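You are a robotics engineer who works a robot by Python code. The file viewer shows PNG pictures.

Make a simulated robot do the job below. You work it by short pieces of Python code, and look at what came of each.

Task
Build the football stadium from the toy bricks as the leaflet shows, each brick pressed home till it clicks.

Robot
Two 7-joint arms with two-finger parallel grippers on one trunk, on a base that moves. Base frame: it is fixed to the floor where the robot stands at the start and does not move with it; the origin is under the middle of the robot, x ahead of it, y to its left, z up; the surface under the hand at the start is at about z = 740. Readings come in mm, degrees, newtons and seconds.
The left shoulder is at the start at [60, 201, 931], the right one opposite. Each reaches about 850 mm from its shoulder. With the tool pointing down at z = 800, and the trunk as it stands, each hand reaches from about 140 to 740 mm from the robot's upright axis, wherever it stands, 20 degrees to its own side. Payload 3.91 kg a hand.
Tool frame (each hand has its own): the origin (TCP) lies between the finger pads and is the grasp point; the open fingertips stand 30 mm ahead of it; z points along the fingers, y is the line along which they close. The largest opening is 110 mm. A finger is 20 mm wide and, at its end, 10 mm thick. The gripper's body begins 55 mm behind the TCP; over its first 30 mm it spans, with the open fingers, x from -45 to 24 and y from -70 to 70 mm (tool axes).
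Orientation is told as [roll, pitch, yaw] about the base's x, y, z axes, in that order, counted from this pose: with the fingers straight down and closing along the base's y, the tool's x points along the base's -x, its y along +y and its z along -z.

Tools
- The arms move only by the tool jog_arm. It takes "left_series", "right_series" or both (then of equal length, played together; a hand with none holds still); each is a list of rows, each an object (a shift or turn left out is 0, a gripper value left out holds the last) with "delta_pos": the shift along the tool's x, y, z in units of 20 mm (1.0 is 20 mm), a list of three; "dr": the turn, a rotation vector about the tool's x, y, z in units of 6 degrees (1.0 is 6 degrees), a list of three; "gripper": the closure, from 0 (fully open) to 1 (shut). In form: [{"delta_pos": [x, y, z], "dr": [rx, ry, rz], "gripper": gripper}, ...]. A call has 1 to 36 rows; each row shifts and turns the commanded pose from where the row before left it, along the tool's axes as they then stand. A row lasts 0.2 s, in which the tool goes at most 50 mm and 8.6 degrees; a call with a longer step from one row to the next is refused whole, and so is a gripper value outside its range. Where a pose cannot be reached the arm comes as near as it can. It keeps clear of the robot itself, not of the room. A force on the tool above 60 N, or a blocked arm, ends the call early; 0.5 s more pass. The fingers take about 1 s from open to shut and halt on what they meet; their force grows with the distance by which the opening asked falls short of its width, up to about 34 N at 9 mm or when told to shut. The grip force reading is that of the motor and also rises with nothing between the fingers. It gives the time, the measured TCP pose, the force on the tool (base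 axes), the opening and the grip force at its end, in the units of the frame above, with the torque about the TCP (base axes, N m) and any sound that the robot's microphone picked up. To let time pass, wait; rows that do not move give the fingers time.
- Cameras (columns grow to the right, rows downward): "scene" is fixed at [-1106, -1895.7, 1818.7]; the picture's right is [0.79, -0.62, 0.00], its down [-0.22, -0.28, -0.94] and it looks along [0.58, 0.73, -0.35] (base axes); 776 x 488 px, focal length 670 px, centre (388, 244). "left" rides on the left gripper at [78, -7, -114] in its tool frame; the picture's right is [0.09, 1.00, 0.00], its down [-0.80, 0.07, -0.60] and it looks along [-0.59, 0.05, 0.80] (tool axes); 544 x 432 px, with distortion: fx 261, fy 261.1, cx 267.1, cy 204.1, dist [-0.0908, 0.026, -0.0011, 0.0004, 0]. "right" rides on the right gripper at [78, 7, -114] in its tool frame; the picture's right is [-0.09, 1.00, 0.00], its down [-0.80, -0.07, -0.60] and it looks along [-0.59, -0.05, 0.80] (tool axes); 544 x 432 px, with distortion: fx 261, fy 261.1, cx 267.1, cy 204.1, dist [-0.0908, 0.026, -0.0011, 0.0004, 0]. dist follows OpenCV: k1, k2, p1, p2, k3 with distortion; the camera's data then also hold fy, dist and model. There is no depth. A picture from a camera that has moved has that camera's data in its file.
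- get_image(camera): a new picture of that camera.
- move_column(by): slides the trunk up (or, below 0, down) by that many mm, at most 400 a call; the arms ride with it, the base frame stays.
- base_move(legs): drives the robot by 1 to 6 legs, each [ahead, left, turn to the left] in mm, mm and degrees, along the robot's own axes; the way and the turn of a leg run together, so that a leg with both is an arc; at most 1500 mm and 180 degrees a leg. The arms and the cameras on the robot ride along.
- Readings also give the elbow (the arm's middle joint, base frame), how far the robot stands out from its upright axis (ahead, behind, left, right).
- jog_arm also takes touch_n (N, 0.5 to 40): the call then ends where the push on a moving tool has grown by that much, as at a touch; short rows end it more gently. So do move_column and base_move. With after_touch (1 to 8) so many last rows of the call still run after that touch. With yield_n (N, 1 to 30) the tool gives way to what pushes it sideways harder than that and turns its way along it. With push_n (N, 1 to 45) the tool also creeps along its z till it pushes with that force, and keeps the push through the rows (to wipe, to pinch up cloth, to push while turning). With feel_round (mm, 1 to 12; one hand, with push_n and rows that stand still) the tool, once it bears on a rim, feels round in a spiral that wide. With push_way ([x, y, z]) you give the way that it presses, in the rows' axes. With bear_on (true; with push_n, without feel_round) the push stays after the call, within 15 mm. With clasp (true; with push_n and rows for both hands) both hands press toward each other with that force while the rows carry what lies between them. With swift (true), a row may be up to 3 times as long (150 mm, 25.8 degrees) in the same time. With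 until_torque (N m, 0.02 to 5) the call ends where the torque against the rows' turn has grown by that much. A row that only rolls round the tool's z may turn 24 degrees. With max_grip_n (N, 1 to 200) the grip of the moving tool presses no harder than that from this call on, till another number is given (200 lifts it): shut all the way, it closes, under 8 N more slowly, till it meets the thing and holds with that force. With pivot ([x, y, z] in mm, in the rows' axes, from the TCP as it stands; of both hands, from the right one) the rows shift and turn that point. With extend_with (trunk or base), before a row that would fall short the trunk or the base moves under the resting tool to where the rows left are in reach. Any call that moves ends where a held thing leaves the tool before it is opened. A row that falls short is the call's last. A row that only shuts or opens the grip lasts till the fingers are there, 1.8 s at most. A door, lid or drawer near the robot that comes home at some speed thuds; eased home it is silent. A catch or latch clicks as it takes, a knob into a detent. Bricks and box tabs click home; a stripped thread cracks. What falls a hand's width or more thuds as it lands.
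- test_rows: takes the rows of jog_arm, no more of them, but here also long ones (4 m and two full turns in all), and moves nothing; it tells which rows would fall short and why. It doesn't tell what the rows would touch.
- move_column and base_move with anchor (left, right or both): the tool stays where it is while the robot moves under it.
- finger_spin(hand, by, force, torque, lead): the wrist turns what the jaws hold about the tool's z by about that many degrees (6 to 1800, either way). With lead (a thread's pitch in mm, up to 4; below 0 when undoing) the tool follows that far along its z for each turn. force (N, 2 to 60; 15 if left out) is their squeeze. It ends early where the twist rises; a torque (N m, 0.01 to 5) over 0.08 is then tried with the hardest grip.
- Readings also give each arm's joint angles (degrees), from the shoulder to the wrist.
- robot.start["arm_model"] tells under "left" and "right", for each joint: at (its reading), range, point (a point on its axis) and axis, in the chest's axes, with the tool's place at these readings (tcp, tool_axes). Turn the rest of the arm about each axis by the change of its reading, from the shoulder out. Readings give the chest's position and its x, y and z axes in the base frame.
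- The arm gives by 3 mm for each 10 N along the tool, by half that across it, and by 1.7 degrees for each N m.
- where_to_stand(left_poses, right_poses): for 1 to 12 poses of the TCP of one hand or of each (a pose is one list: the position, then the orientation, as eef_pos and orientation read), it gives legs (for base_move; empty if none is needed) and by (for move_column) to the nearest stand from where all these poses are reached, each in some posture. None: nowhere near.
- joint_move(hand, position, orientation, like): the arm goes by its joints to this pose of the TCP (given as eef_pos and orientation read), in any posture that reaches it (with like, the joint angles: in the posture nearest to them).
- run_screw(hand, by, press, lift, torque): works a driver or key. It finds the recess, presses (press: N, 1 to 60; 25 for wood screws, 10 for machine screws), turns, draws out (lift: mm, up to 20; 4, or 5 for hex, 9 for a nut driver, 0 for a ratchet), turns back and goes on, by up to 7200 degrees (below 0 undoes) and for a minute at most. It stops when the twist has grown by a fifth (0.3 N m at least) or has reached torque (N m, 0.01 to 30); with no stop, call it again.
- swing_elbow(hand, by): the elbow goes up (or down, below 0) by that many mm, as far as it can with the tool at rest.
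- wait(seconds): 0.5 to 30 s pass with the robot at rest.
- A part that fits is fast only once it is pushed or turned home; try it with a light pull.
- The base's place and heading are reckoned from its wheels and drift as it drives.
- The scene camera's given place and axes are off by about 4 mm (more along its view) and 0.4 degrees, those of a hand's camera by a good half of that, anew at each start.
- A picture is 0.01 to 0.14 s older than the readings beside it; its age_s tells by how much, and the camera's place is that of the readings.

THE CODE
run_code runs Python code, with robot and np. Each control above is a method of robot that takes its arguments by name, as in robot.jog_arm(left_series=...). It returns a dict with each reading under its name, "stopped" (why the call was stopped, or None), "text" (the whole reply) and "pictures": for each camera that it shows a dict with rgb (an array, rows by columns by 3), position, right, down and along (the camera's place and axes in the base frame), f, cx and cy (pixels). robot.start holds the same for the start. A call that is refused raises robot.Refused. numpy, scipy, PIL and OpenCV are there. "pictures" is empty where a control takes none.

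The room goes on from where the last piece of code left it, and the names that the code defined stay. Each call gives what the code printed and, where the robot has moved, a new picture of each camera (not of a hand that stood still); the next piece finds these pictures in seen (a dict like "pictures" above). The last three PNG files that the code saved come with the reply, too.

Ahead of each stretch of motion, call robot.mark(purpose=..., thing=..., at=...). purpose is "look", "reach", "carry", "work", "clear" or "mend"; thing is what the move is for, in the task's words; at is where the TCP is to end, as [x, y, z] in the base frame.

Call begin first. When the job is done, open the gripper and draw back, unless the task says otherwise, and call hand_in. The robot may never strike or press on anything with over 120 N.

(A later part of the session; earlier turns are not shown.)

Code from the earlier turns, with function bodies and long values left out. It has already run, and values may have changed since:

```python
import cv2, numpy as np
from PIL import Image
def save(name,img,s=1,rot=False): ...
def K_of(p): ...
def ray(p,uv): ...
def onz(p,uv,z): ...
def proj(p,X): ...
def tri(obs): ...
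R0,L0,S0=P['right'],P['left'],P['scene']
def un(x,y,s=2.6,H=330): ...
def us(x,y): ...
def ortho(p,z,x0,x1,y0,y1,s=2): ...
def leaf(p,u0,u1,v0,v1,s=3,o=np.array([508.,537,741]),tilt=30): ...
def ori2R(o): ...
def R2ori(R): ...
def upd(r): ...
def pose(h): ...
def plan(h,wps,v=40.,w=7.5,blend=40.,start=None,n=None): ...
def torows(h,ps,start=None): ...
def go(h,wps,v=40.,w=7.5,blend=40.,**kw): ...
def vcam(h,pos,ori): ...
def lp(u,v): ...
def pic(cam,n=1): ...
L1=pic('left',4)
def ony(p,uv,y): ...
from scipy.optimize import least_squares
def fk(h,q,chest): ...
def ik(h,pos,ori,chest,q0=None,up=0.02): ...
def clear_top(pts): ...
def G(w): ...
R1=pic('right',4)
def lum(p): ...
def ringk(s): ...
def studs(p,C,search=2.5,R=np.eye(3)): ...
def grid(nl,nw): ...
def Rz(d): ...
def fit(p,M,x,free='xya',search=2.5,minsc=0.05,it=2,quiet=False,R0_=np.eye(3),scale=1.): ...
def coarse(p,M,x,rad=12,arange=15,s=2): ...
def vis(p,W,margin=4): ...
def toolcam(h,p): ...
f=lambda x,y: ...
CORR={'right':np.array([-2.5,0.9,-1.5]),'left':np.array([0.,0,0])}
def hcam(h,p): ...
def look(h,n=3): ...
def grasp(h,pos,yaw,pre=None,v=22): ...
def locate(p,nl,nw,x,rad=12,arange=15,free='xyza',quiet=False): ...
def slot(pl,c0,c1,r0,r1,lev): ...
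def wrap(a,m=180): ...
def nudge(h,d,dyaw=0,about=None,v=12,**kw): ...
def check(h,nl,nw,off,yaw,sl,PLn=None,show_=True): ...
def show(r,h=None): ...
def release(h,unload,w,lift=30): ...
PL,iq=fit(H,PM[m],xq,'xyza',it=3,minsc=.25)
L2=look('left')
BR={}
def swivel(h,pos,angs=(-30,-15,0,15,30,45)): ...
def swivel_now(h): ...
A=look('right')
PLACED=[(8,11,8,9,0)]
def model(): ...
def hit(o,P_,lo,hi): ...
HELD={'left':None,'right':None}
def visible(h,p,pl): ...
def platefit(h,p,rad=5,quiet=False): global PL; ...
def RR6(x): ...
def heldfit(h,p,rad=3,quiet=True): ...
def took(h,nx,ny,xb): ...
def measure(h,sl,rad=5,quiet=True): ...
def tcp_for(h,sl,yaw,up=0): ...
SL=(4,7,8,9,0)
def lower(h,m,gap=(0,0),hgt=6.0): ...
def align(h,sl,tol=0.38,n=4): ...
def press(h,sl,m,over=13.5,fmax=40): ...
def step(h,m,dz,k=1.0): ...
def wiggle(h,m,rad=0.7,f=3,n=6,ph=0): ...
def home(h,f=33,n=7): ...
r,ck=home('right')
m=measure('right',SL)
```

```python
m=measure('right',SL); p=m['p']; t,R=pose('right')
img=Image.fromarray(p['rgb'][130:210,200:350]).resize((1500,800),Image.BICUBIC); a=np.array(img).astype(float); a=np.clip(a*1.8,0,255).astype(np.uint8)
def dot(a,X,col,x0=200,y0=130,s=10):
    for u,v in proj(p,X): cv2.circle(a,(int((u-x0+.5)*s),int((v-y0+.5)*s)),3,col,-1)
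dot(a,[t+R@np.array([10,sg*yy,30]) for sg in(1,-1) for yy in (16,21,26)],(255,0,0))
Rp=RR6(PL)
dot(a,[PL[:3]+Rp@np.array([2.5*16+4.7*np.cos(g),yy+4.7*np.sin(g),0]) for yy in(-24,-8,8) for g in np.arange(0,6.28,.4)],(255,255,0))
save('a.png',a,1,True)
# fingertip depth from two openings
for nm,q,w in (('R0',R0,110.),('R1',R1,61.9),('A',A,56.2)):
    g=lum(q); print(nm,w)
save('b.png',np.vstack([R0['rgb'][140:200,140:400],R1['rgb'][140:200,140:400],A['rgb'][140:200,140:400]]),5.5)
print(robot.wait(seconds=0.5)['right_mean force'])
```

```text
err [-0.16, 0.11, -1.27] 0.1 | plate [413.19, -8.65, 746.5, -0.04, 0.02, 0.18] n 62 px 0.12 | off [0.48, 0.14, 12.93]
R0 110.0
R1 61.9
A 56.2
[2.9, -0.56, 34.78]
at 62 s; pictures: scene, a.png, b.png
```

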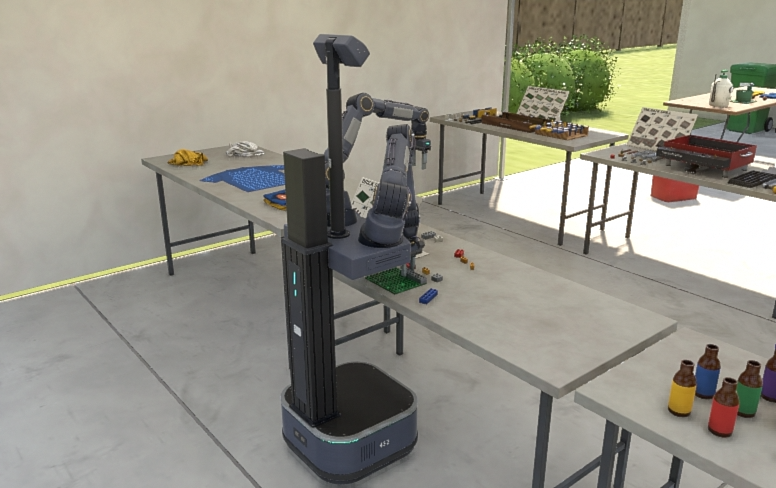

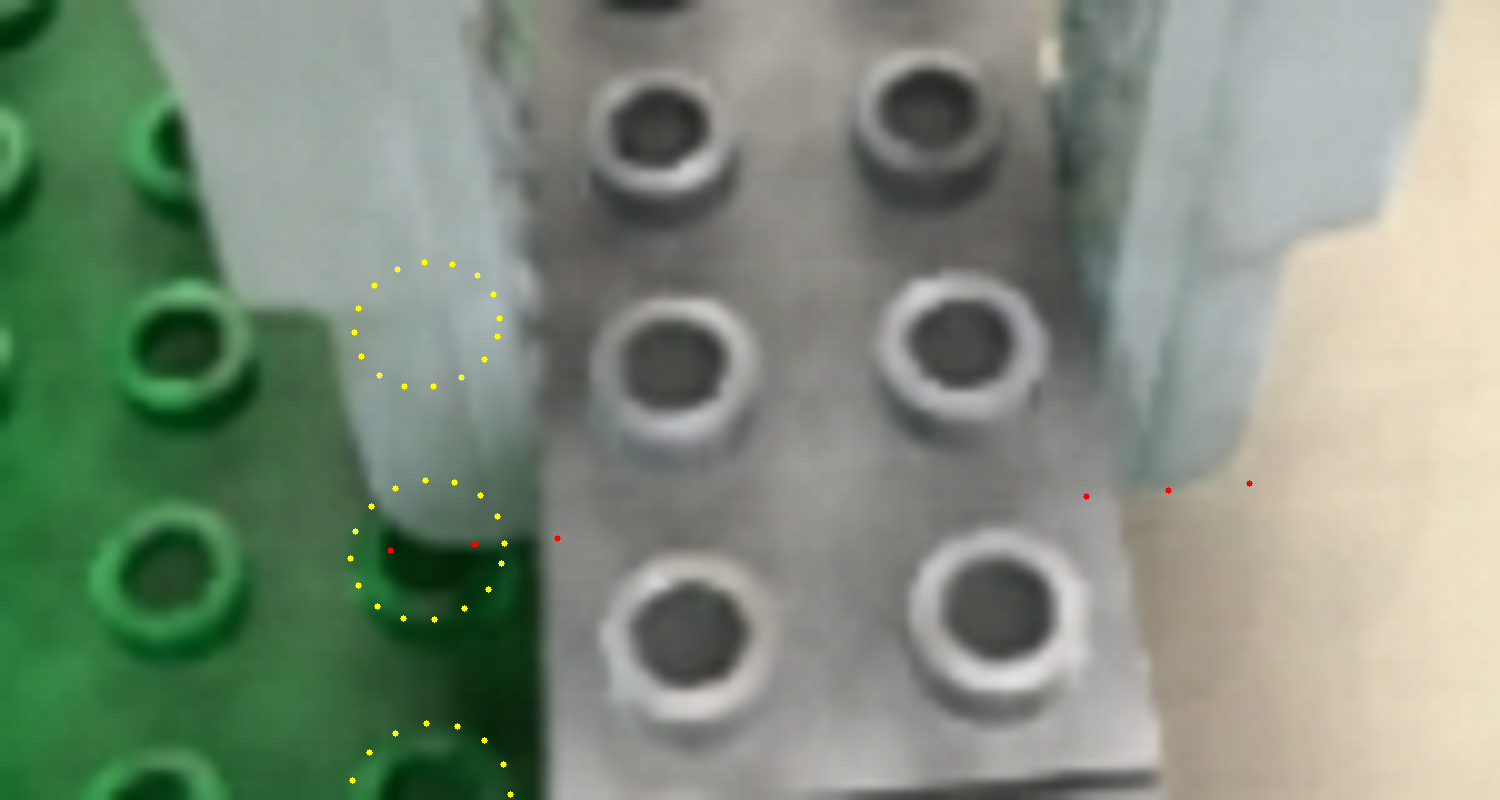

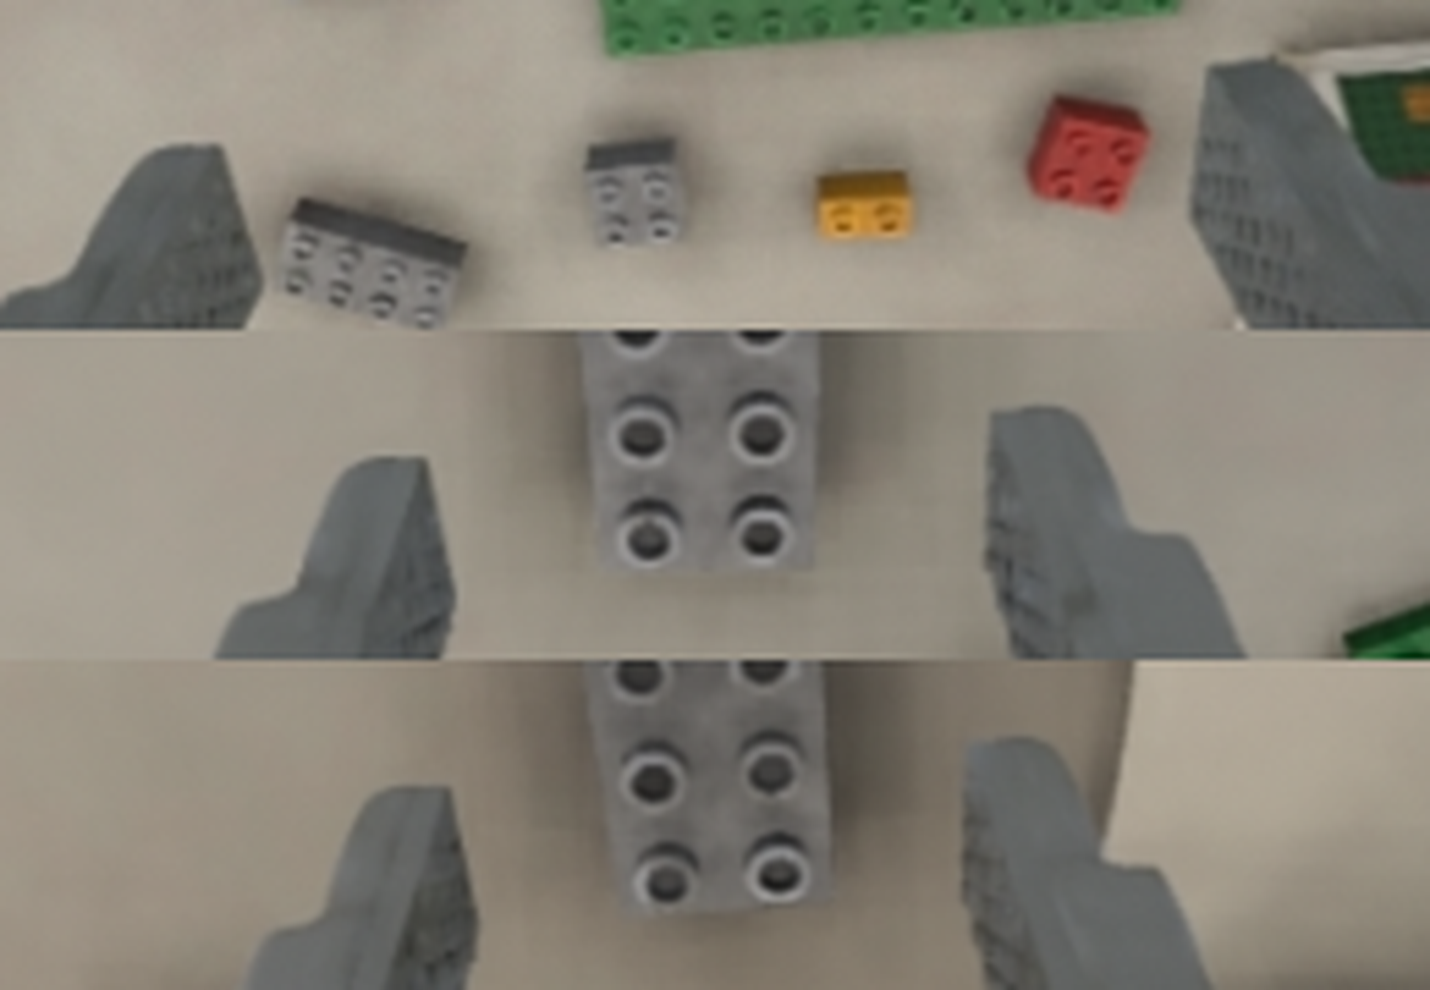

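```python
robot.mark(purpose='mend',thing='grey 2x4 brick',at=[477,-8,785])
rows=[{'delta_pos':[0,0,-.33]},{'delta_pos':[0,0,-.22],'gripper':G(40)},{'delta_pos':[0,0,0]},{'delta_pos':[0,0,0]},{'delta_pos':[0,0,-.3]}]
r=upd(robot.jog_arm(right_series=rows)); show(r,'right')
HELD['right']['off']=np.array([.5,.14,18.]); m=measure('right',SL)
```

```text
right pos [475.7, -7.2, 788.7] ori [-0.2, -0.4, 89.8] F [0.9, -0.4, -0.1] M [0.0, 0.03, -0.03] w 39.6 elb [488.9, 70.5, 1296.6]
t 63.0 stopped: None []
  err [-0.22, -0.24, -0.86] 0.07 | plate [411.57, -7.31, 747.86, -0.02, 0.07, 0.15] n 65 px 0.12 | off [0.23, 0.15, 20.94]
at 63 s; pictures: scene, right
```

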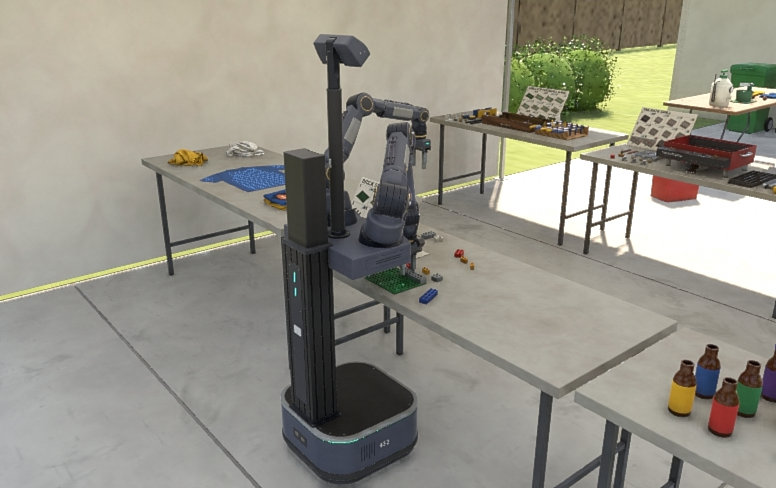

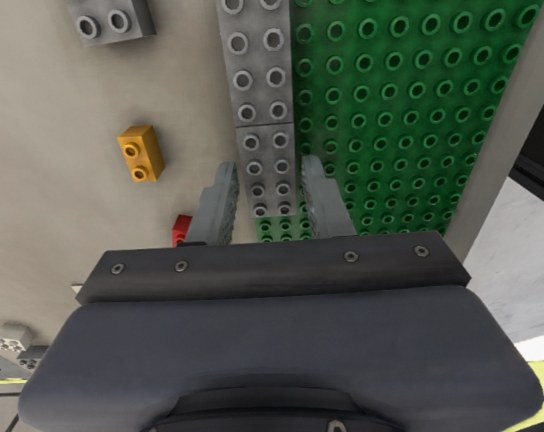

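```python
r=upd(robot.jog_arm(right_series=[{'delta_pos':[0,0,.08],'gripper':G(34)},{'gripper':1.0}])); show(r,'right')
robot.mark(purpose='work',thing='grey 2x4 brick',at=[476,-7,786])
r,ck=home('right'); m=measure('right',SL)
```

```text
right pos [475.7, -7.0, 787.4] ori [-0.2, -0.3, 89.8] F [-0.2, -0.4, 0.3] M [-0.07, 0.01, 0.02] w 30.2 elb [491.4, 68.1, 1295.1]
t 63.7 stopped: None []
right pos [474.8, -6.7, 785.5] ori [-0.4, -0.2, 89.9] F [3.1, -2.4, 33.5] M [0.03, 0.12, -0.06] w 30.2 elb [491.6, 71.3, 1295.3]
t 65.3 stopped: None ['heard: click']
  err [-0.33, -0.09, 0.1] 0.1 | plate [410.8, -6.6, 747.03, 0.05, 0.01, 0.08] n 67 px 0.12 | off [-0.06, 0.05, 19.45]
at 65 s; pictures: scene, right
```

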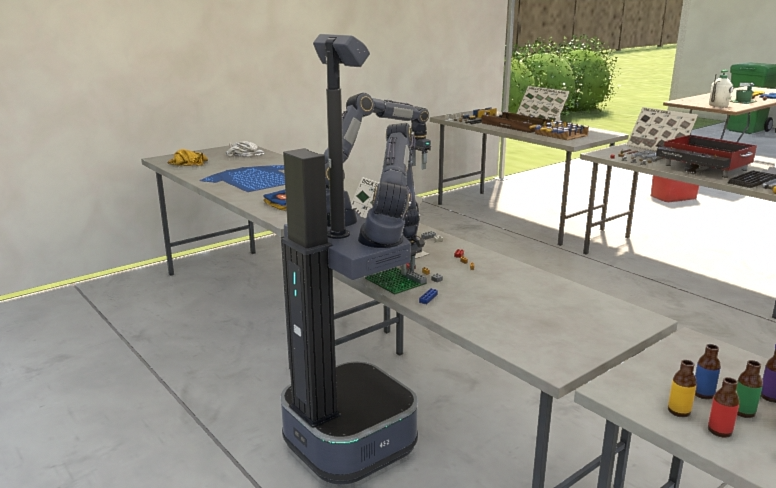

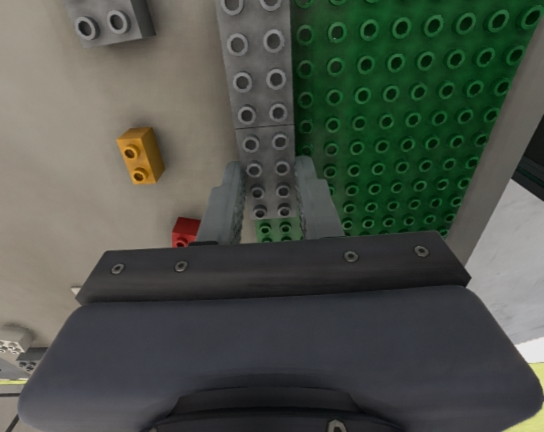

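```python
PLACED.append(SL); HELD['right']=None
CORR['right']=np.array([-4.0,1.0,2.0]); PL[:3]+=[0,-1.5,3.5]
save('b.png',np.vstack([L1['rgb'][135:195,140:400],L2['rgb'][135:195,140:400]]),5.5)
```

```text
at 65 s; pictures: b.png
```

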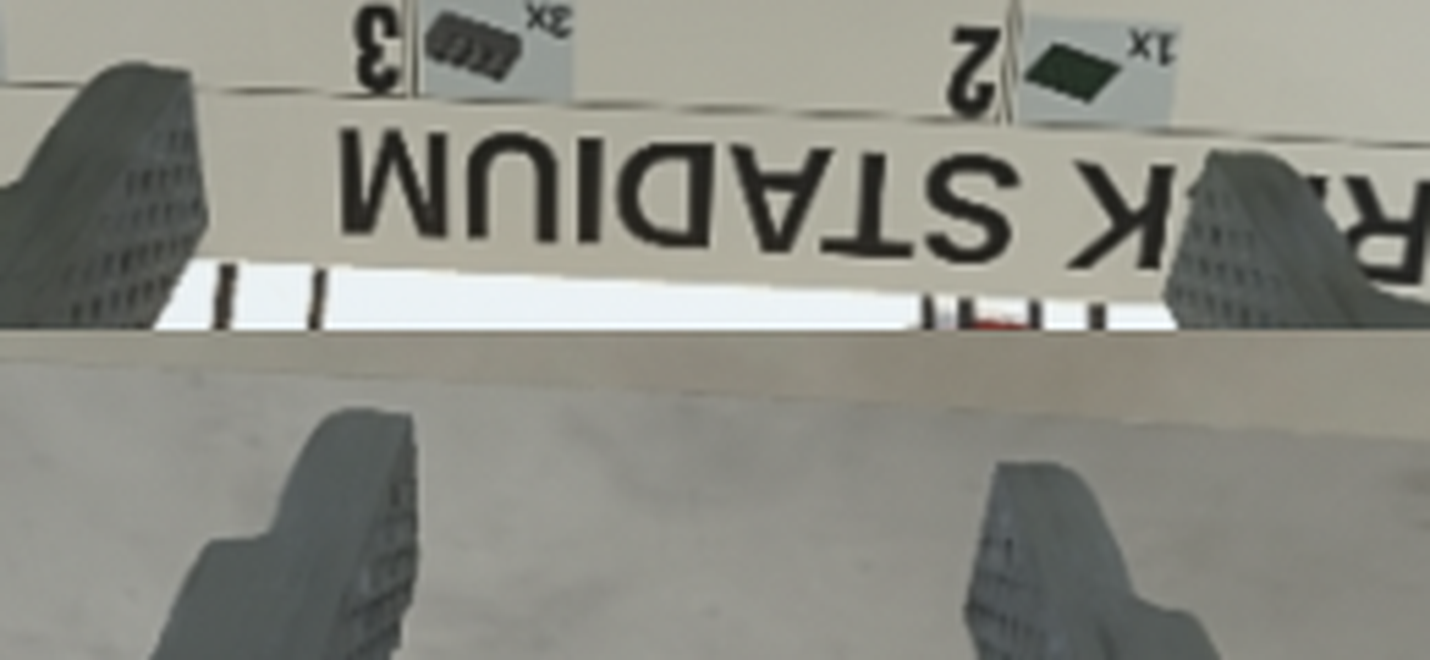

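```python
f=lambda x,y,y0:(140+(x+.5)/5.5-.5,y0+(y+.5)/5.5-.5)
TR=toolcam('right',R0); TL=toolcam('left',L0)
a=onz(TR,[f(220,146,140),f(1210,68,140),f(427,128,140),f(993,82,140)],32.0); print(a)
for z in (26,27,28,29): 
    b=onz(TL,[f(188,72,135),f(1211,153,135),f(412,84,135),f(997,134,135)],z); print(z,np.round([(b[1,1]-b[0,1])/(a[1,1]-a[0,1]),(b[3,1]-b[2,1])/(a[3,1]-a[2,1])],3).tolist(),b.mean(0)-a.mean(0))
zs=np.arange(25,31,.1); rr=[np.ptp(onz(TL,[f(188,72,135),f(1211,153,135)],z)[:,1])/(a[1,1]-a[0,1]) for z in zs]; z=zs[np.argmin(np.abs(np.array(rr)-1))]
b=onz(TL,[f(188,72,135),f(1211,153,135),f(412,84,135),f(997,134,135)],z)
CORR['left']=CORR['right']+b.mean(0)-a.mean(0); print(CORR)
def go2(wl,wr,v=40.,blend=40.,prel=[],prer=[],startl=None,startr=None,**kw):
    a=prel+torows('left',plan('left',wl,v,blend=blend,start=startl),startl); b=prer+torows('right',plan('right',wr,v,blend=blend,start=startr),startr)
    n=max(len(a),len(b)); z={'delta_pos':[0,0,0]}
    r=upd(robot.jog_arm(left_series=a+[z]*(n-len(a)),right_series=b+[z]*(n-len(b)),**kw)); show(r); return r
def letgo(h,w,unload=11):
    """rows that take the push off and open; the commanded pose then lies about 2 mm under the measured one"""
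    t,R=pose(h)
    return [{'delta_pos':[0,0,-unload/20*.6]},{'delta_pos':[0,0,-unload/20*.4],'gripper':G(w)},{'delta_pos':[0,0,0]}],(t,R)
pre,st=letgo('right',70); t=st[0]
robot.mark(purpose='reach',thing='grey 2x4 brick and red 2x3 brick',at=[842,283,778])
r=go2([([840,290,900],[0,0,0.3],G(48)),([841,283,822],[0,0,0.3])],
      [(t+[0,0,50],[0,0,90]),([640,5,860],[0,0,20]),([790,32,850],[0,0,-55]),([795,33,822],[0,0,-59])],prer=pre,startr=st,blend=30)
print(swivel_now('left'),swivel_now('right'))
A=look('left'); xl,_=locate(A,4,2,[842,283,763,0.3],8,6)
B=look('right'); xr,_=locate(B,3,2,[795,33,763,31],8,6)
```

```text
[[  5.  -55.1  32. ]
 [  5.1  57.6  32. ]
 [  5.  -30.7  32. ]
 [  5.2  33.3  32. ]]
26 [0.982, 0.982] [ 5.8 -1.7 -6. ]
27 [0.989, 0.989] [ 5.3 -1.7 -5. ]
28 [0.996, 0.996] [ 4.9 -1.6 -4. ]
29 [1.003, 1.003] [ 4.4 -1.6 -3. ]
{'right': array([-4.,  1.,  2.]), 'left': array([ 0.6, -0.6, -1.5])}
left pos [841.6, 283.6, 823.3] ori [0.0, 0.2, 0.2] F [0.7, -0.2, 0.8] M [0.0, 0.0, -0.01] w 48.1 elb [598.8, 313.8, 1230.4]
right pos [796.4, 33.5, 821.5] ori [-0.2, -0.1, -59.2] F [0.4, 0.1, 0.7] M [0.02, -0.01, -0.02] w 70.8 elb [574.0, -5.5, 1245.0]
t 71.1 stopped: None []
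(14, 139) (-11, 147)
fit [842.94, 285.8, 764.12, 0.79, 0.0, 0.0] n 8 / 8 med px 0.05 max 0.11 sc 0.57
fit [795.3, 32.93, 763.57, 30.95, 0.0, 0.0] n 6 / 6 med px 0.03 max 0.09 sc 0.39
at 71 s; pictures: scene, right, left
```

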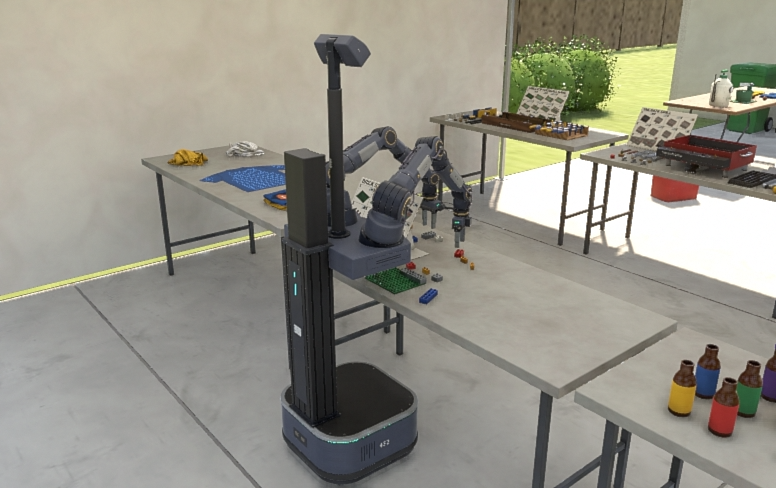

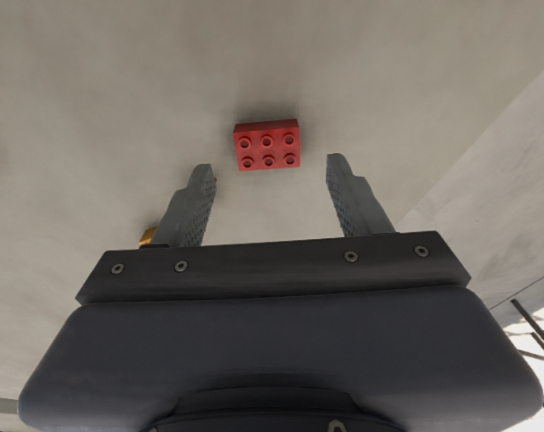

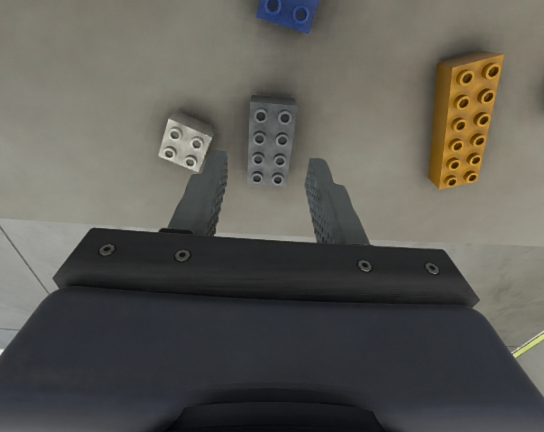

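```python
for n,(nl,nw) in {'W2':(2,2),'O6':(6,2)}.items():
    try: BR[n]=locate(A,nl,nw,BR[n],6,6,'xyza')[0][:4]
    except RuntimeError: print(n,'no fit')
a=torows('left',plan('left',[(np.r_[xl[:2],xl[2]+16.5],[0,0,xl[3]])],22)); b=torows('right',plan('right',[(np.r_[xr[:2],xr[2]+16.5],[0,0,xr[3]-90])],22,n=len(a)))
r=upd(robot.jog_arm(left_series=a+[{'gripper':1.0}],right_series=b+[{'gripper':1.0}])); show(r)
assert 28<r['left_width']<33 and 44<r['right_width']<49
took('left',4,2,xl); took('right',2,3,xr)
SL=(0,3,8,9,0); tg=tcp_for('left',SL,-90); print(tg)
wl=[([838,284,1085],[0,0,-5]),([560,170,1095],[0,0,-60]),([478,75,1000],[0,0,-88]),(tg+[0,4,70],[0,0,-90]),(tg+[0,2,29],[0,0,-90])]
ps=plan('left',wl,45,blend=60); print(len(ps))
for q,Q,g in ps:
    if 560<q[0]<760: print(q)
print(robot.test_rows(left_series=torows('left',ps))['text'])
```

```text
fit [847.12, 223.4, 764.34, -21.32, 0.0, 0.0] n 4 / 4 med px 0.02 max 0.03 sc 0.51
fit [815.35, 426.95, 764.13, 21.06, 0.0, 0.0] n 12 / 12 med px 0.04 max 0.09 sc 0.62
left pos [840.5, 285.5, 780.1] ori [-0.3, -0.2, 0.6] F [-0.7, -0.3, -0.1] M [0.01, -0.03, 0.03] w 30.5 elb [607.2, 313.0, 1197.0]
right pos [796.1, 31.4, 781.3] ori [0.0, 0.2, -59.2] F [-0.5, 0.9, 1.6] M [0.01, 0.03, 0.0] w 46.5 elb [581.2, -4.6, 1215.0]
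t 73.5 stopped: None []
fit [841.97, 285.63, 764.06, 0.36, -0.0, -0.0] n 8 / 8 med px 0.08 max 0.13 sc 0.61
in tool [-1.4  0.2 16. ] yaw -0.24
fit [795.53, 32.54, 764.37, -59.14, 0.0, -0.0] n 6 / 6 med px 0.03 max 0.12 sc 0.48
in tool [ 1.2  0.1 16.9] yaw 0.06
[474.5  57.4 785.8]
24
[ 749.6  247.8 1088.2]
[ 712.1  232.4 1089.5]
[ 674.6  217.  1090.9]
[ 637.1  201.6 1092.2]
[ 599.8  186.1 1093.2]
[ 566.9  167.8 1086.7]
every row is in reach
at 74 s; pictures: scene, right, left
```

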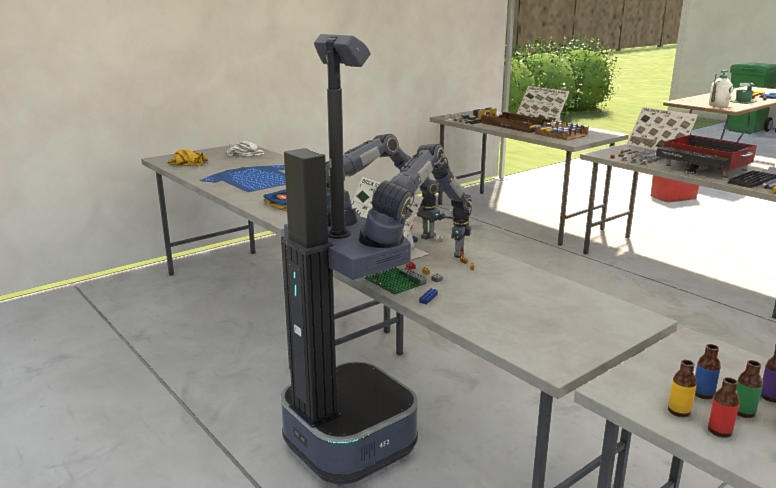

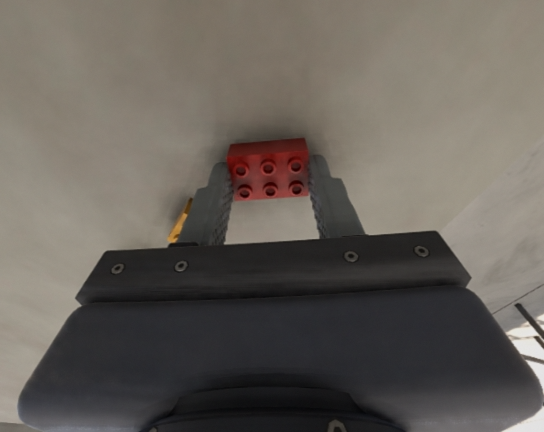

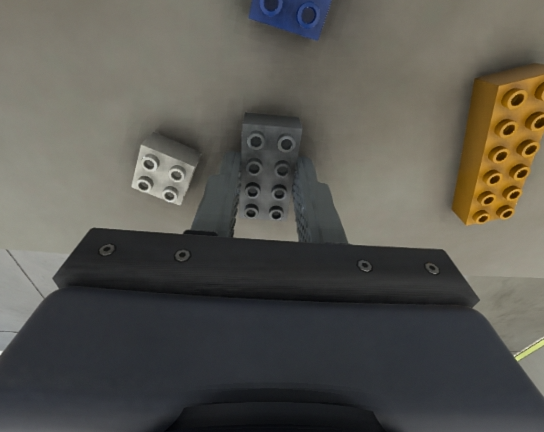

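```python
robot.mark(purpose='carry',thing='grey 2x4 brick',at=tg.round().tolist())
r=go2(wl,[([793,25,845],[0,0,-55]),([680,-190,860],[0,0,0])],v=45,blend=55)
m=measure('left',SL,8,False)
```

```text
left pos [472.7, 57.2, 811.2] ori [0.0, 0.3, -89.5] F [-0.3, -0.2, 1.0] M [-0.01, 0.02, 0.02] w 30.5 elb [471.9, 65.5, 1326.5]
right pos [680.5, -190.9, 856.4] ori [-0.1, 0.1, 0.3] F [-0.2, -0.5, -0.2] M [0.02, 0.01, 0.04] w 46.5 elb [538.0, -195.7, 1342.6]
t 79.4 stopped: None []
fit [412.58, -6.24, 750.59, -0.19, -0.12, 0.1] n 39 / 39 med px 0.08 max 0.2 sc 0.63
  err [3.74, 1.41, -25.71] -0.48 | plate [412.58, -6.24, 750.59, -0.19, -0.12, 0.1] n 39 px 0.08 | off [-1.3, 0.25, 15.93]
at 79 s; pictures: scene, right, left
```

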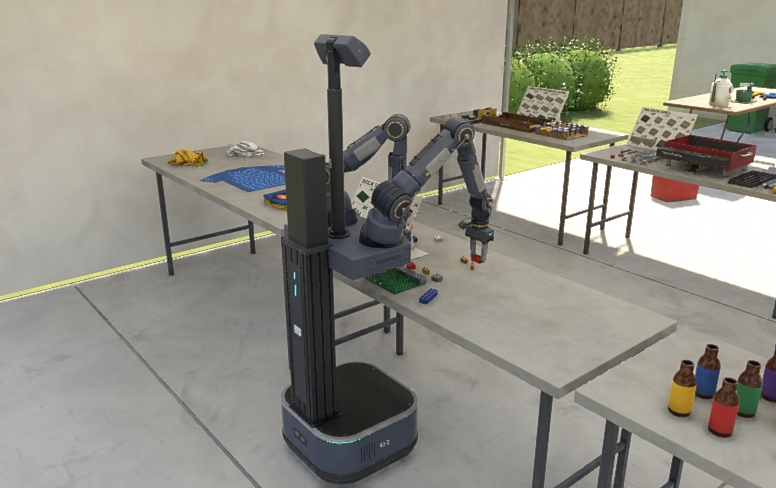

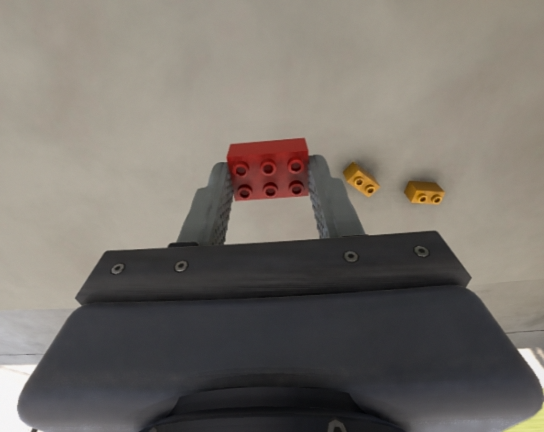

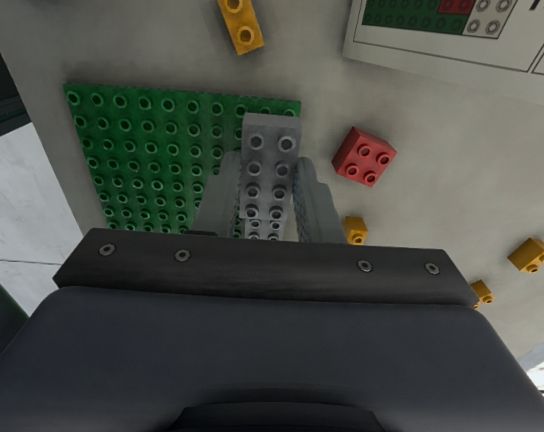

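```python
def trim(h,m,hgt=5.0):
    t,R=pose(h); e=m['e']; Q=Rz(m['ea'])@R; c=m['at']+Rz(m['ea'])@(t-m['at'])+[e[0],e[1],0]; dz=e[2]+hgt
    ps=[(c+[0,0,min(dz*.4,0) if dz<0 else dz],Q,None),(c+[0,0,dz],Q,None)]
    r=upd(robot.jog_arm(**{h+'_series':torows(h,ps)})); print('  trim F',r[h+'_contact_force']); return r
def engage(h,sl,m,tries=3,f=4):
    for k in range(tries):
        if np.hypot(*m['e'][:2])>1.1 or abs(m['ea'])>0.8 or m['e'][2]<-6.2:
            trim(h,m); m=measure(h,sl)
            if np.hypot(*m['e'][:2])>1.3: continue
        if m['e'][2]>-3.8: break
        wiggle(h,m,rad=0.6+0.15*k,f=f,ph=k*1.6); m=measure(h,sl)
        if m['e'][2]>-3.8: break
    return m
r=lower('left',m,(0,1.3),7.0); m=measure('left',SL)
m=engage('left',SL,m)
if m['e'][2]>-3.8:
    robot.mark(purpose='work',thing='grey 2x4 brick',at=tcp_for('left',SL,-90).round().tolist())
    r,ck=home('left'); m=measure('left',SL)
```

```text
left pos [478.6, 59.7, 792.7] ori [-0.1, 0.4, -90.0] F [-0.3, 0.3, -0.3] M [0.0, -0.02, -0.01] w 30.5 elb [475.8, 49.0, 1310.3]
t 80.5 stopped: None []
  err [-2.56, -2.28, -8.16] 0.01 | plate [412.12, -7.31, 749.73, -0.19, -0.12, 0.14] n 39 px 0.08 | off [-1.31, 0.25, 15.9]
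  trim F [0.2, 0.4, -0.1]
  err [-0.48, 0.06, -6.02] -0.03 | plate [413.15, -8.52, 750.23, -0.34, -0.14, 0.2] n 37 px 0.07 | off [-1.31, 0.26, 15.93]
  F [-0.6, 1.3, 5.4] [-0.08, -0.03, -0.03] [476.0, 57.3, 788.8] None False
  err [-0.26, -0.19, -4.02] 0.01 | plate [411.68, -7.64, 750.39, -0.28, -0.26, 0.35] n 36 px 0.06 | off [-1.28, 0.26, 15.87]
  F [1.6, 0.8, 6.4] [-0.07, -0.02, -0.01] [475.8, 57.6, 788.7] None False
  err [-0.23, -0.14, -3.88] 0.05 | plate [411.66, -7.45, 750.34, -0.15, -0.23, 0.33] n 36 px 0.08 | off [-1.3, 0.26, 15.9]
  F [0.3, 1.9, 4.6] [-0.09, -0.03, 0.03] [475.9, 57.0, 789.1] None False
  err [-0.23, -0.19, -3.88] 0.04 | plate [411.82, -8.06, 750.75, -0.15, -0.23, 0.3] n 36 px 0.08 | off [-1.26, 0.26, 15.85]
at 87 s; pictures: scene, left
```

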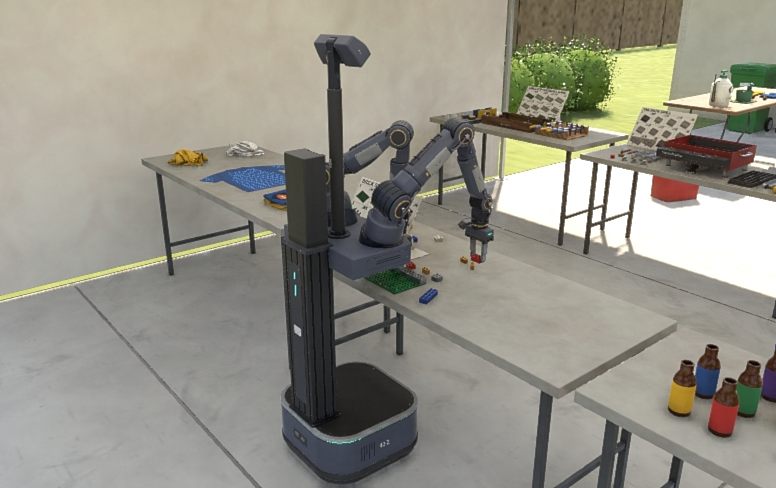

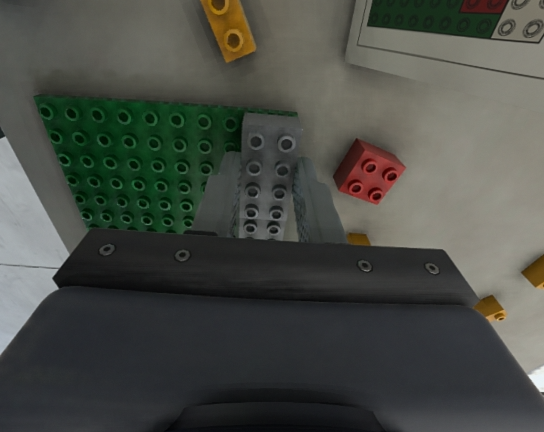

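```python
robot.mark(purpose='work',thing='grey 2x4 brick',at=tcp_for('left',SL,-90).round().tolist())
r,ck=home('left'); m=measure('left',SL)
```

```text
left pos [476.1, 57.3, 786.5] ori [-0.1, 0.1, -90.0] F [-1.0, 1.7, 31.8] M [-0.15, 0.15, 0.03] w 30.5 elb [469.5, 39.5, 1303.0]
t 88.2 stopped: None ['heard: click']
  err [-0.3, -0.59, -0.86] -0.01 | plate [412.01, -7.95, 751.7, -0.13, -0.23, 0.3] n 31 px 0.1 | off [-0.97, 0.28, 15.33]
at 88 s; pictures: scene, left
```

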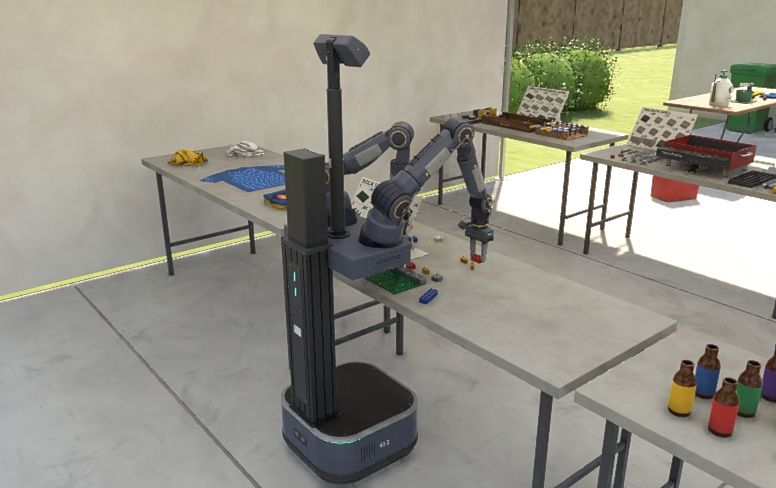

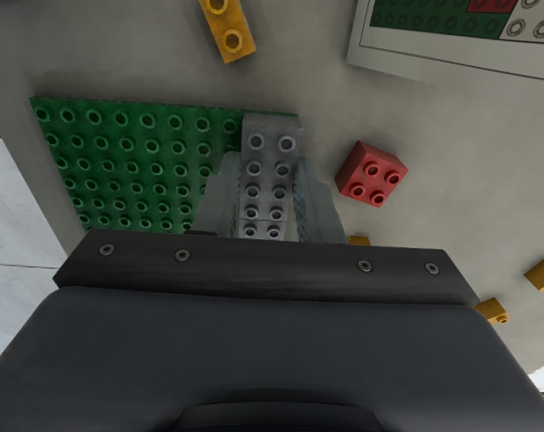

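```python
PLACED.append(SL); HELD['left']=None
def verify(h,sls=None):
    p=look(h); pl,ip=platefit(h,p,6); Rp=RR6(pl)
    for sl in (sls or PLACED[-1:]):
        c0,c1,r0,r1,l=sl; M=np.array([[(r-4.5)*16,(5.5-c)*16,19.2*(l+1)] for r in range(r0,r1+1) for c in range(c0,c1+1)])
        V=visible(h,p,pl); M=np.array([q for q in M if (np.abs(V-q).sum(1)<.1).any()])
        if len(M)<2: print(sl,'hidden'); continue
        W=M@Rp.T+pl[:3]; uv,sc=studs(p,W,2.5,Rp); ok=sc>.05
        s=least_squares(lambda z:(proj(p,W[ok]+z[0]*Rp[:,2])-uv[ok]).ravel(),[0.]); print(sl,'height over seat',round(s.x[0],2),'n',ok.sum(),'px',round(float(np.abs(s.fun).mean()),2))
    return p
pre,st=letgo('left',70); t=st[0]
robot.mark(purpose='clear',thing='grey 2x4 brick',at=[476,57,855])
r=upd(robot.jog_arm(left_series=pre+torows('left',plan('left',[(t+[0,0,70],st[1])],30,start=st),st))); show(r,'left')
p=verify('left',PLACED)
robot.mark(purpose='carry',thing='red 2x3 brick',at=[495,-190,857])
r=upd(robot.base_move(legs=[[-185,0,0]])); show(r); print(r['robot x, y, heading'])
```

```text
left pos [475.9, 55.7, 855.6] ori [-0.2, 0.1, -90.0] F [0.2, -0.1, -0.2] M [-0.05, 0.03, 0.0] w 70.5 elb [488.8, 132.0, 1367.6]
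t 90.2 stopped: None []
fit [411.5, -9.08, 750.13, -0.07, -0.15, 0.32] n 65 / 65 med px 0.08 max 0.31 sc 0.51
(8, 11, 8, 9, 0) hidden
(4, 7, 8, 9, 0) height over seat -0.04 n 8 px 0.05
(0, 3, 8, 9, 0) height over seat 0.02 n 8 px 0.07
left pos [281.5, 56.3, 854.6] ori [-0.3, 0.2, -89.8] F [0.4, -0.3, 0.1] M [0.05, 0.03, 0.01] w 70.5 elb [292.1, 135.1, 1363.8]
right pos [486.9, -188.6, 855.7] ori [-0.1, 0.2, 0.6] F [0.3, -0.2, 0.0] M [-0.01, 0.0, 0.04] w 46.5 elb [347.3, -197.9, 1341.8]
t 91.8 stopped: None []
[30.7, 60.3, 0.4]
at 92 s; pictures: scene, right, left
```

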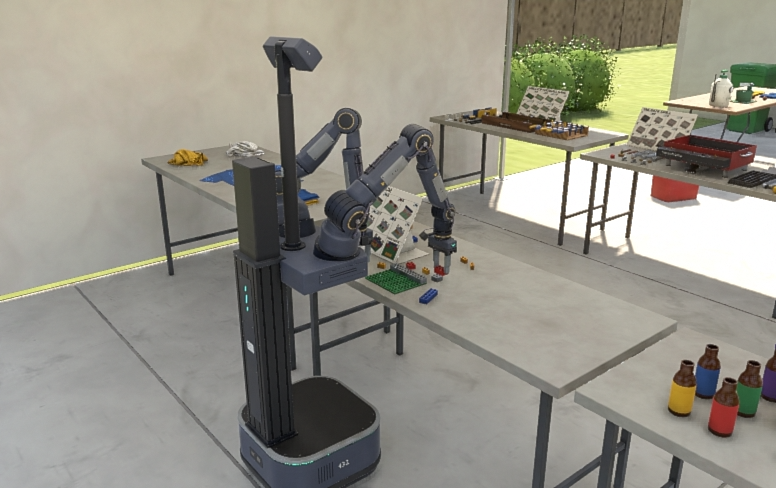

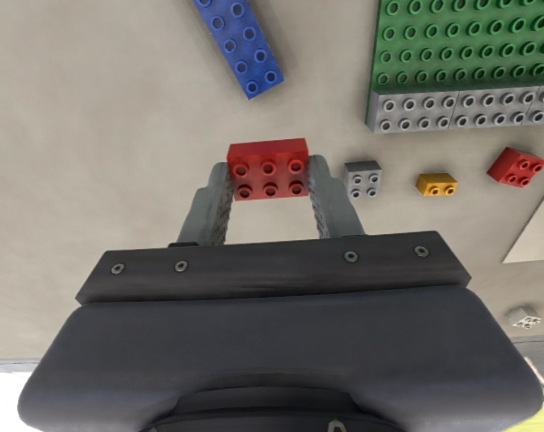

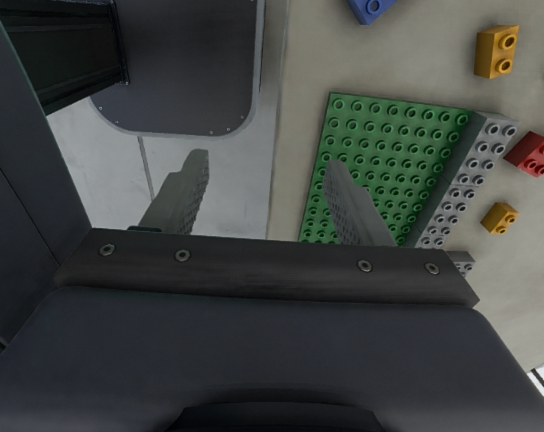

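```python
p=look('right'); PL[4:]=0; platefit('right',p,8)
try: BR['BL1']=locate(p,6,2,[403,-205,764,23],8,9,'xya')[0][:4]
except RuntimeError: print('no fit')
x=locate(L0,3,2,[441,510,764,120],8,9,'xya')[0]; BR['R2']=x[:4]
SL=(8,10,6,7,0); tg=tcp_for('right',SL,PL[3]); print(tg)
robot.mark(purpose='carry',thing='red 2x3 brick',at=tg.round().tolist())
r=go2([([330,250,870],[0,0,-45],G(70)),([430,490,865],[0,0,x[3]-95]),([x[0],x[1],822],[0,0,x[3]-90])],[(tg+[0,-10,62],[0,0,PL[3]]),(tg+[-2,0,29],[0,0,PL[3]])],blend=30)
m=measure('right',SL,6,False)
A=look('left'); xl,_=locate(A,3,2,BR['R2'],8,6)
save('a.png',leaf(A,-10,230,-10,130,6))
```

```text
fit [410.56, -6.1, 749.65, 0.35, -0.14, 0.03] n 37 / 39 med px 0.07 max 0.15 sc 0.58
fit [408.2, -207.4, 764.0, 23.79, 0.0, 0.0] n 7 / 12 med px 0.12 max 0.18 sc 0.35
no fit
fit [438.48, 510.21, 764.0, 129.34, 0.0, 0.0] n 6 / 6 med px 0.11 max 0.16 sc 0.18
[444.1 -62.  785.8]
left pos [435.7, 513.5, 821.1] ori [-0.2, 0.0, 39.6] F [0.0, -0.2, 0.3] M [-0.01, 0.02, 0.01] w 70.5 elb [296.0, 458.8, 1300.4]
right pos [440.8, -61.1, 818.3] ori [0.2, -0.1, 0.6] F [-0.5, -0.1, 0.0] M [0.01, -0.03, 0.02] w 46.5 elb [360.2, -90.8, 1325.5]
t 96.9 stopped: None []
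fit [409.61, -7.34, 751.43, 0.38, -0.01, 0.07] n 76 / 77 med px 0.1 max 0.27 sc 0.53
  err [2.25, -2.23, -30.81] -0.28 | plate [409.61, -7.34, 751.43, 0.38, -0.01, 0.07] n 76 px 0.1 | off [1.21, 0.06, 16.89]
fit [434.79, 513.06, 762.77, 129.28, 0.0, 0.0] n 6 / 6 med px 0.05 max 0.11 sc 0.4
at 97 s; pictures: scene, right, left, a.png
```

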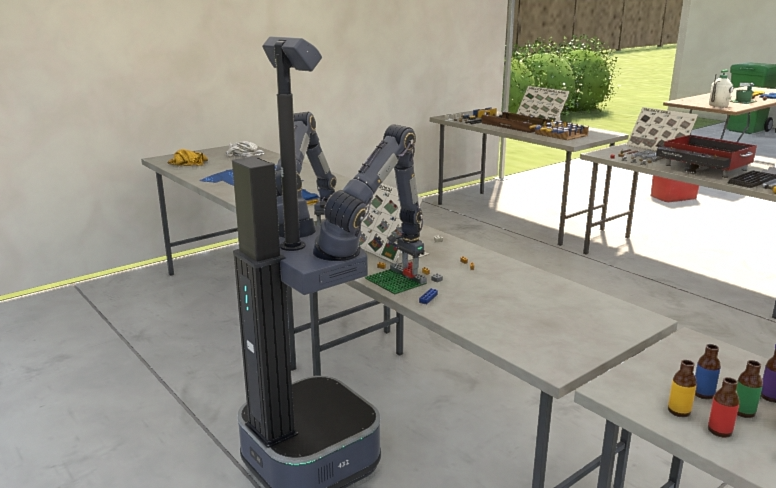

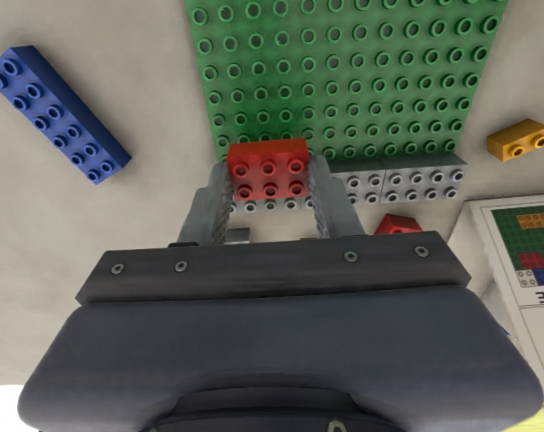

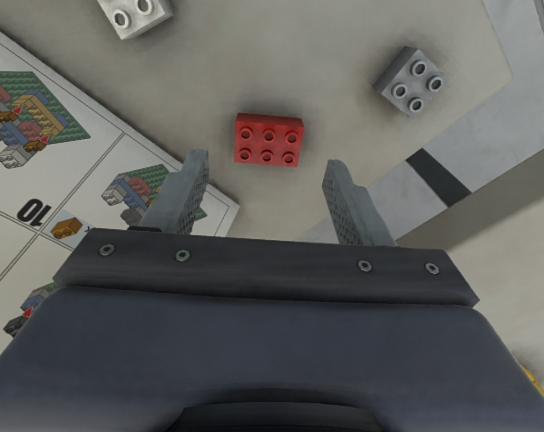

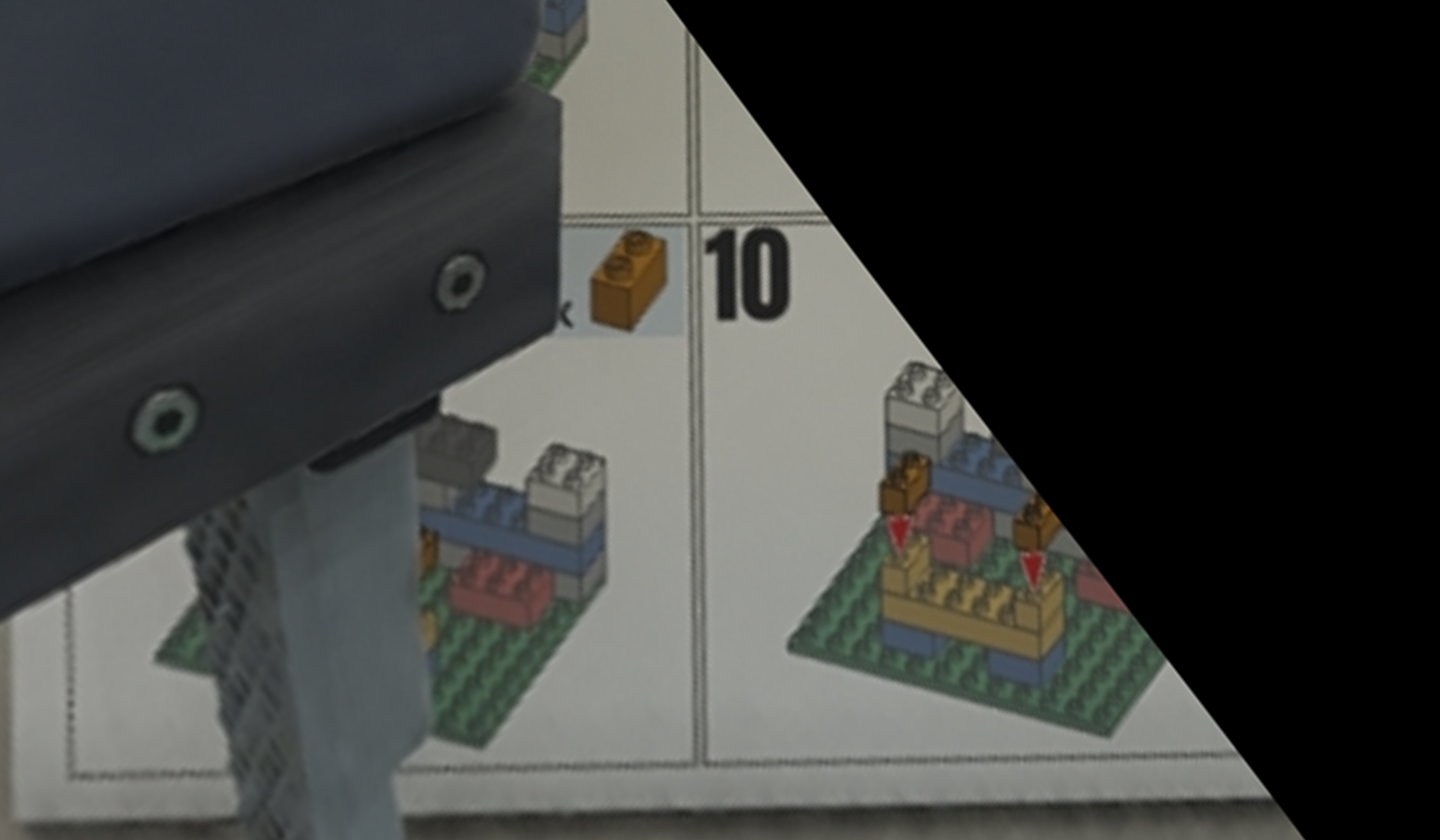

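```python
def engage(h,sl,m,tries=3,f=4):
    for k in range(tries):
        for j in range(2):
            if np.hypot(*m['e'][:2])>(0.9 if j==0 else 1.2) or abs(m['ea'])>0.8 or m['e'][2]<-6.6:
                trim(h,m); m=measure(h,sl)
        wiggle(h,m,rad=0.6+0.15*k,f=f,ph=k*1.6); m=measure(h,sl)
        if m['e'][2]>-3.6 or (np.hypot(*m['e'][:2])<0.5 and m['e'][2]>-4.7): return m,True
    return m,False
def place(h,sl,m,name,gap=(0,0),f=33):
    lower(h,m,gap,7.0); m=measure(h,sl)
    m,ok=engage(h,sl,m)
    if not ok: print('NOT ENGAGED'); return m,False
    robot.mark(purpose='work',thing=name,at=(pose(h)[0]-[0,0,4]).round().tolist())
    r,ck=home(h,f); m=measure(h,sl)
    if ck: PLACED.append(sl); HELD[h]=None
    print('CLICK' if ck else 'NO CLICK'); return m,ck
m,ck=place('right',SL,m,'red 2x3 brick',(-1.5,0))
```

```text
right pos [442.6, -64.0, 793.3] ori [0.3, 0.1, 0.0] F [-0.9, 0.5, 4.6] M [0.11, 0.11, -0.01] w 46.5 elb [371.6, -93.0, 1300.8]
t 98.0 stopped: None []
  err [0.05, 1.27, -4.2] 0.22 | plate [409.03, -6.55, 751.16, 0.23, 0.21, 0.08] n 75 px 0.11 | off [1.4, 0.08, 18.99]
  trim F [0.8, -2.8, 5.9]
  err [0.02, 1.27, -4.12] 0.26 | plate [408.87, -6.42, 750.89, 0.35, 0.01, -0.1] n 75 px 0.11 | off [1.36, 0.07, 19.04]
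  trim F [0.4, 0.9, -1.6]
  err [0.29, 0.14, -3.58] 0.09 | plate [408.51, -6.92, 750.73, 0.69, 0.04, -0.01] n 75 px 0.1 | off [1.38, 0.06, 19.02]
  F [-0.6, -1.6, 4.6] [-0.05, 0.04, 0.02] [443.6, -62.3, 792.8] None False
  err [0.28, 0.13, -3.25] 0.08 | plate [409.81, -6.43, 751.36, 0.71, 0.01, 0.01] n 75 px 0.1 | off [1.39, 0.07, 19.01]
right pos [442.5, -60.6, 788.1] ori [0.1, 0.1, 0.6] F [-4.1, -2.1, 32.9] M [-0.15, 0.17, 0.02] w 46.5 elb [375.1, -87.9, 1296.3]
t 102.6 stopped: None ['heard: click']
  err [0.03, 0.09, 0.19] 0.07 | plate [408.55, -4.82, 750.11, 0.74, 0.11, -0.03] n 74 px 0.1 | off [1.26, 0.06, 19.07]
CLICK
at 103 s; pictures: scene, right
```

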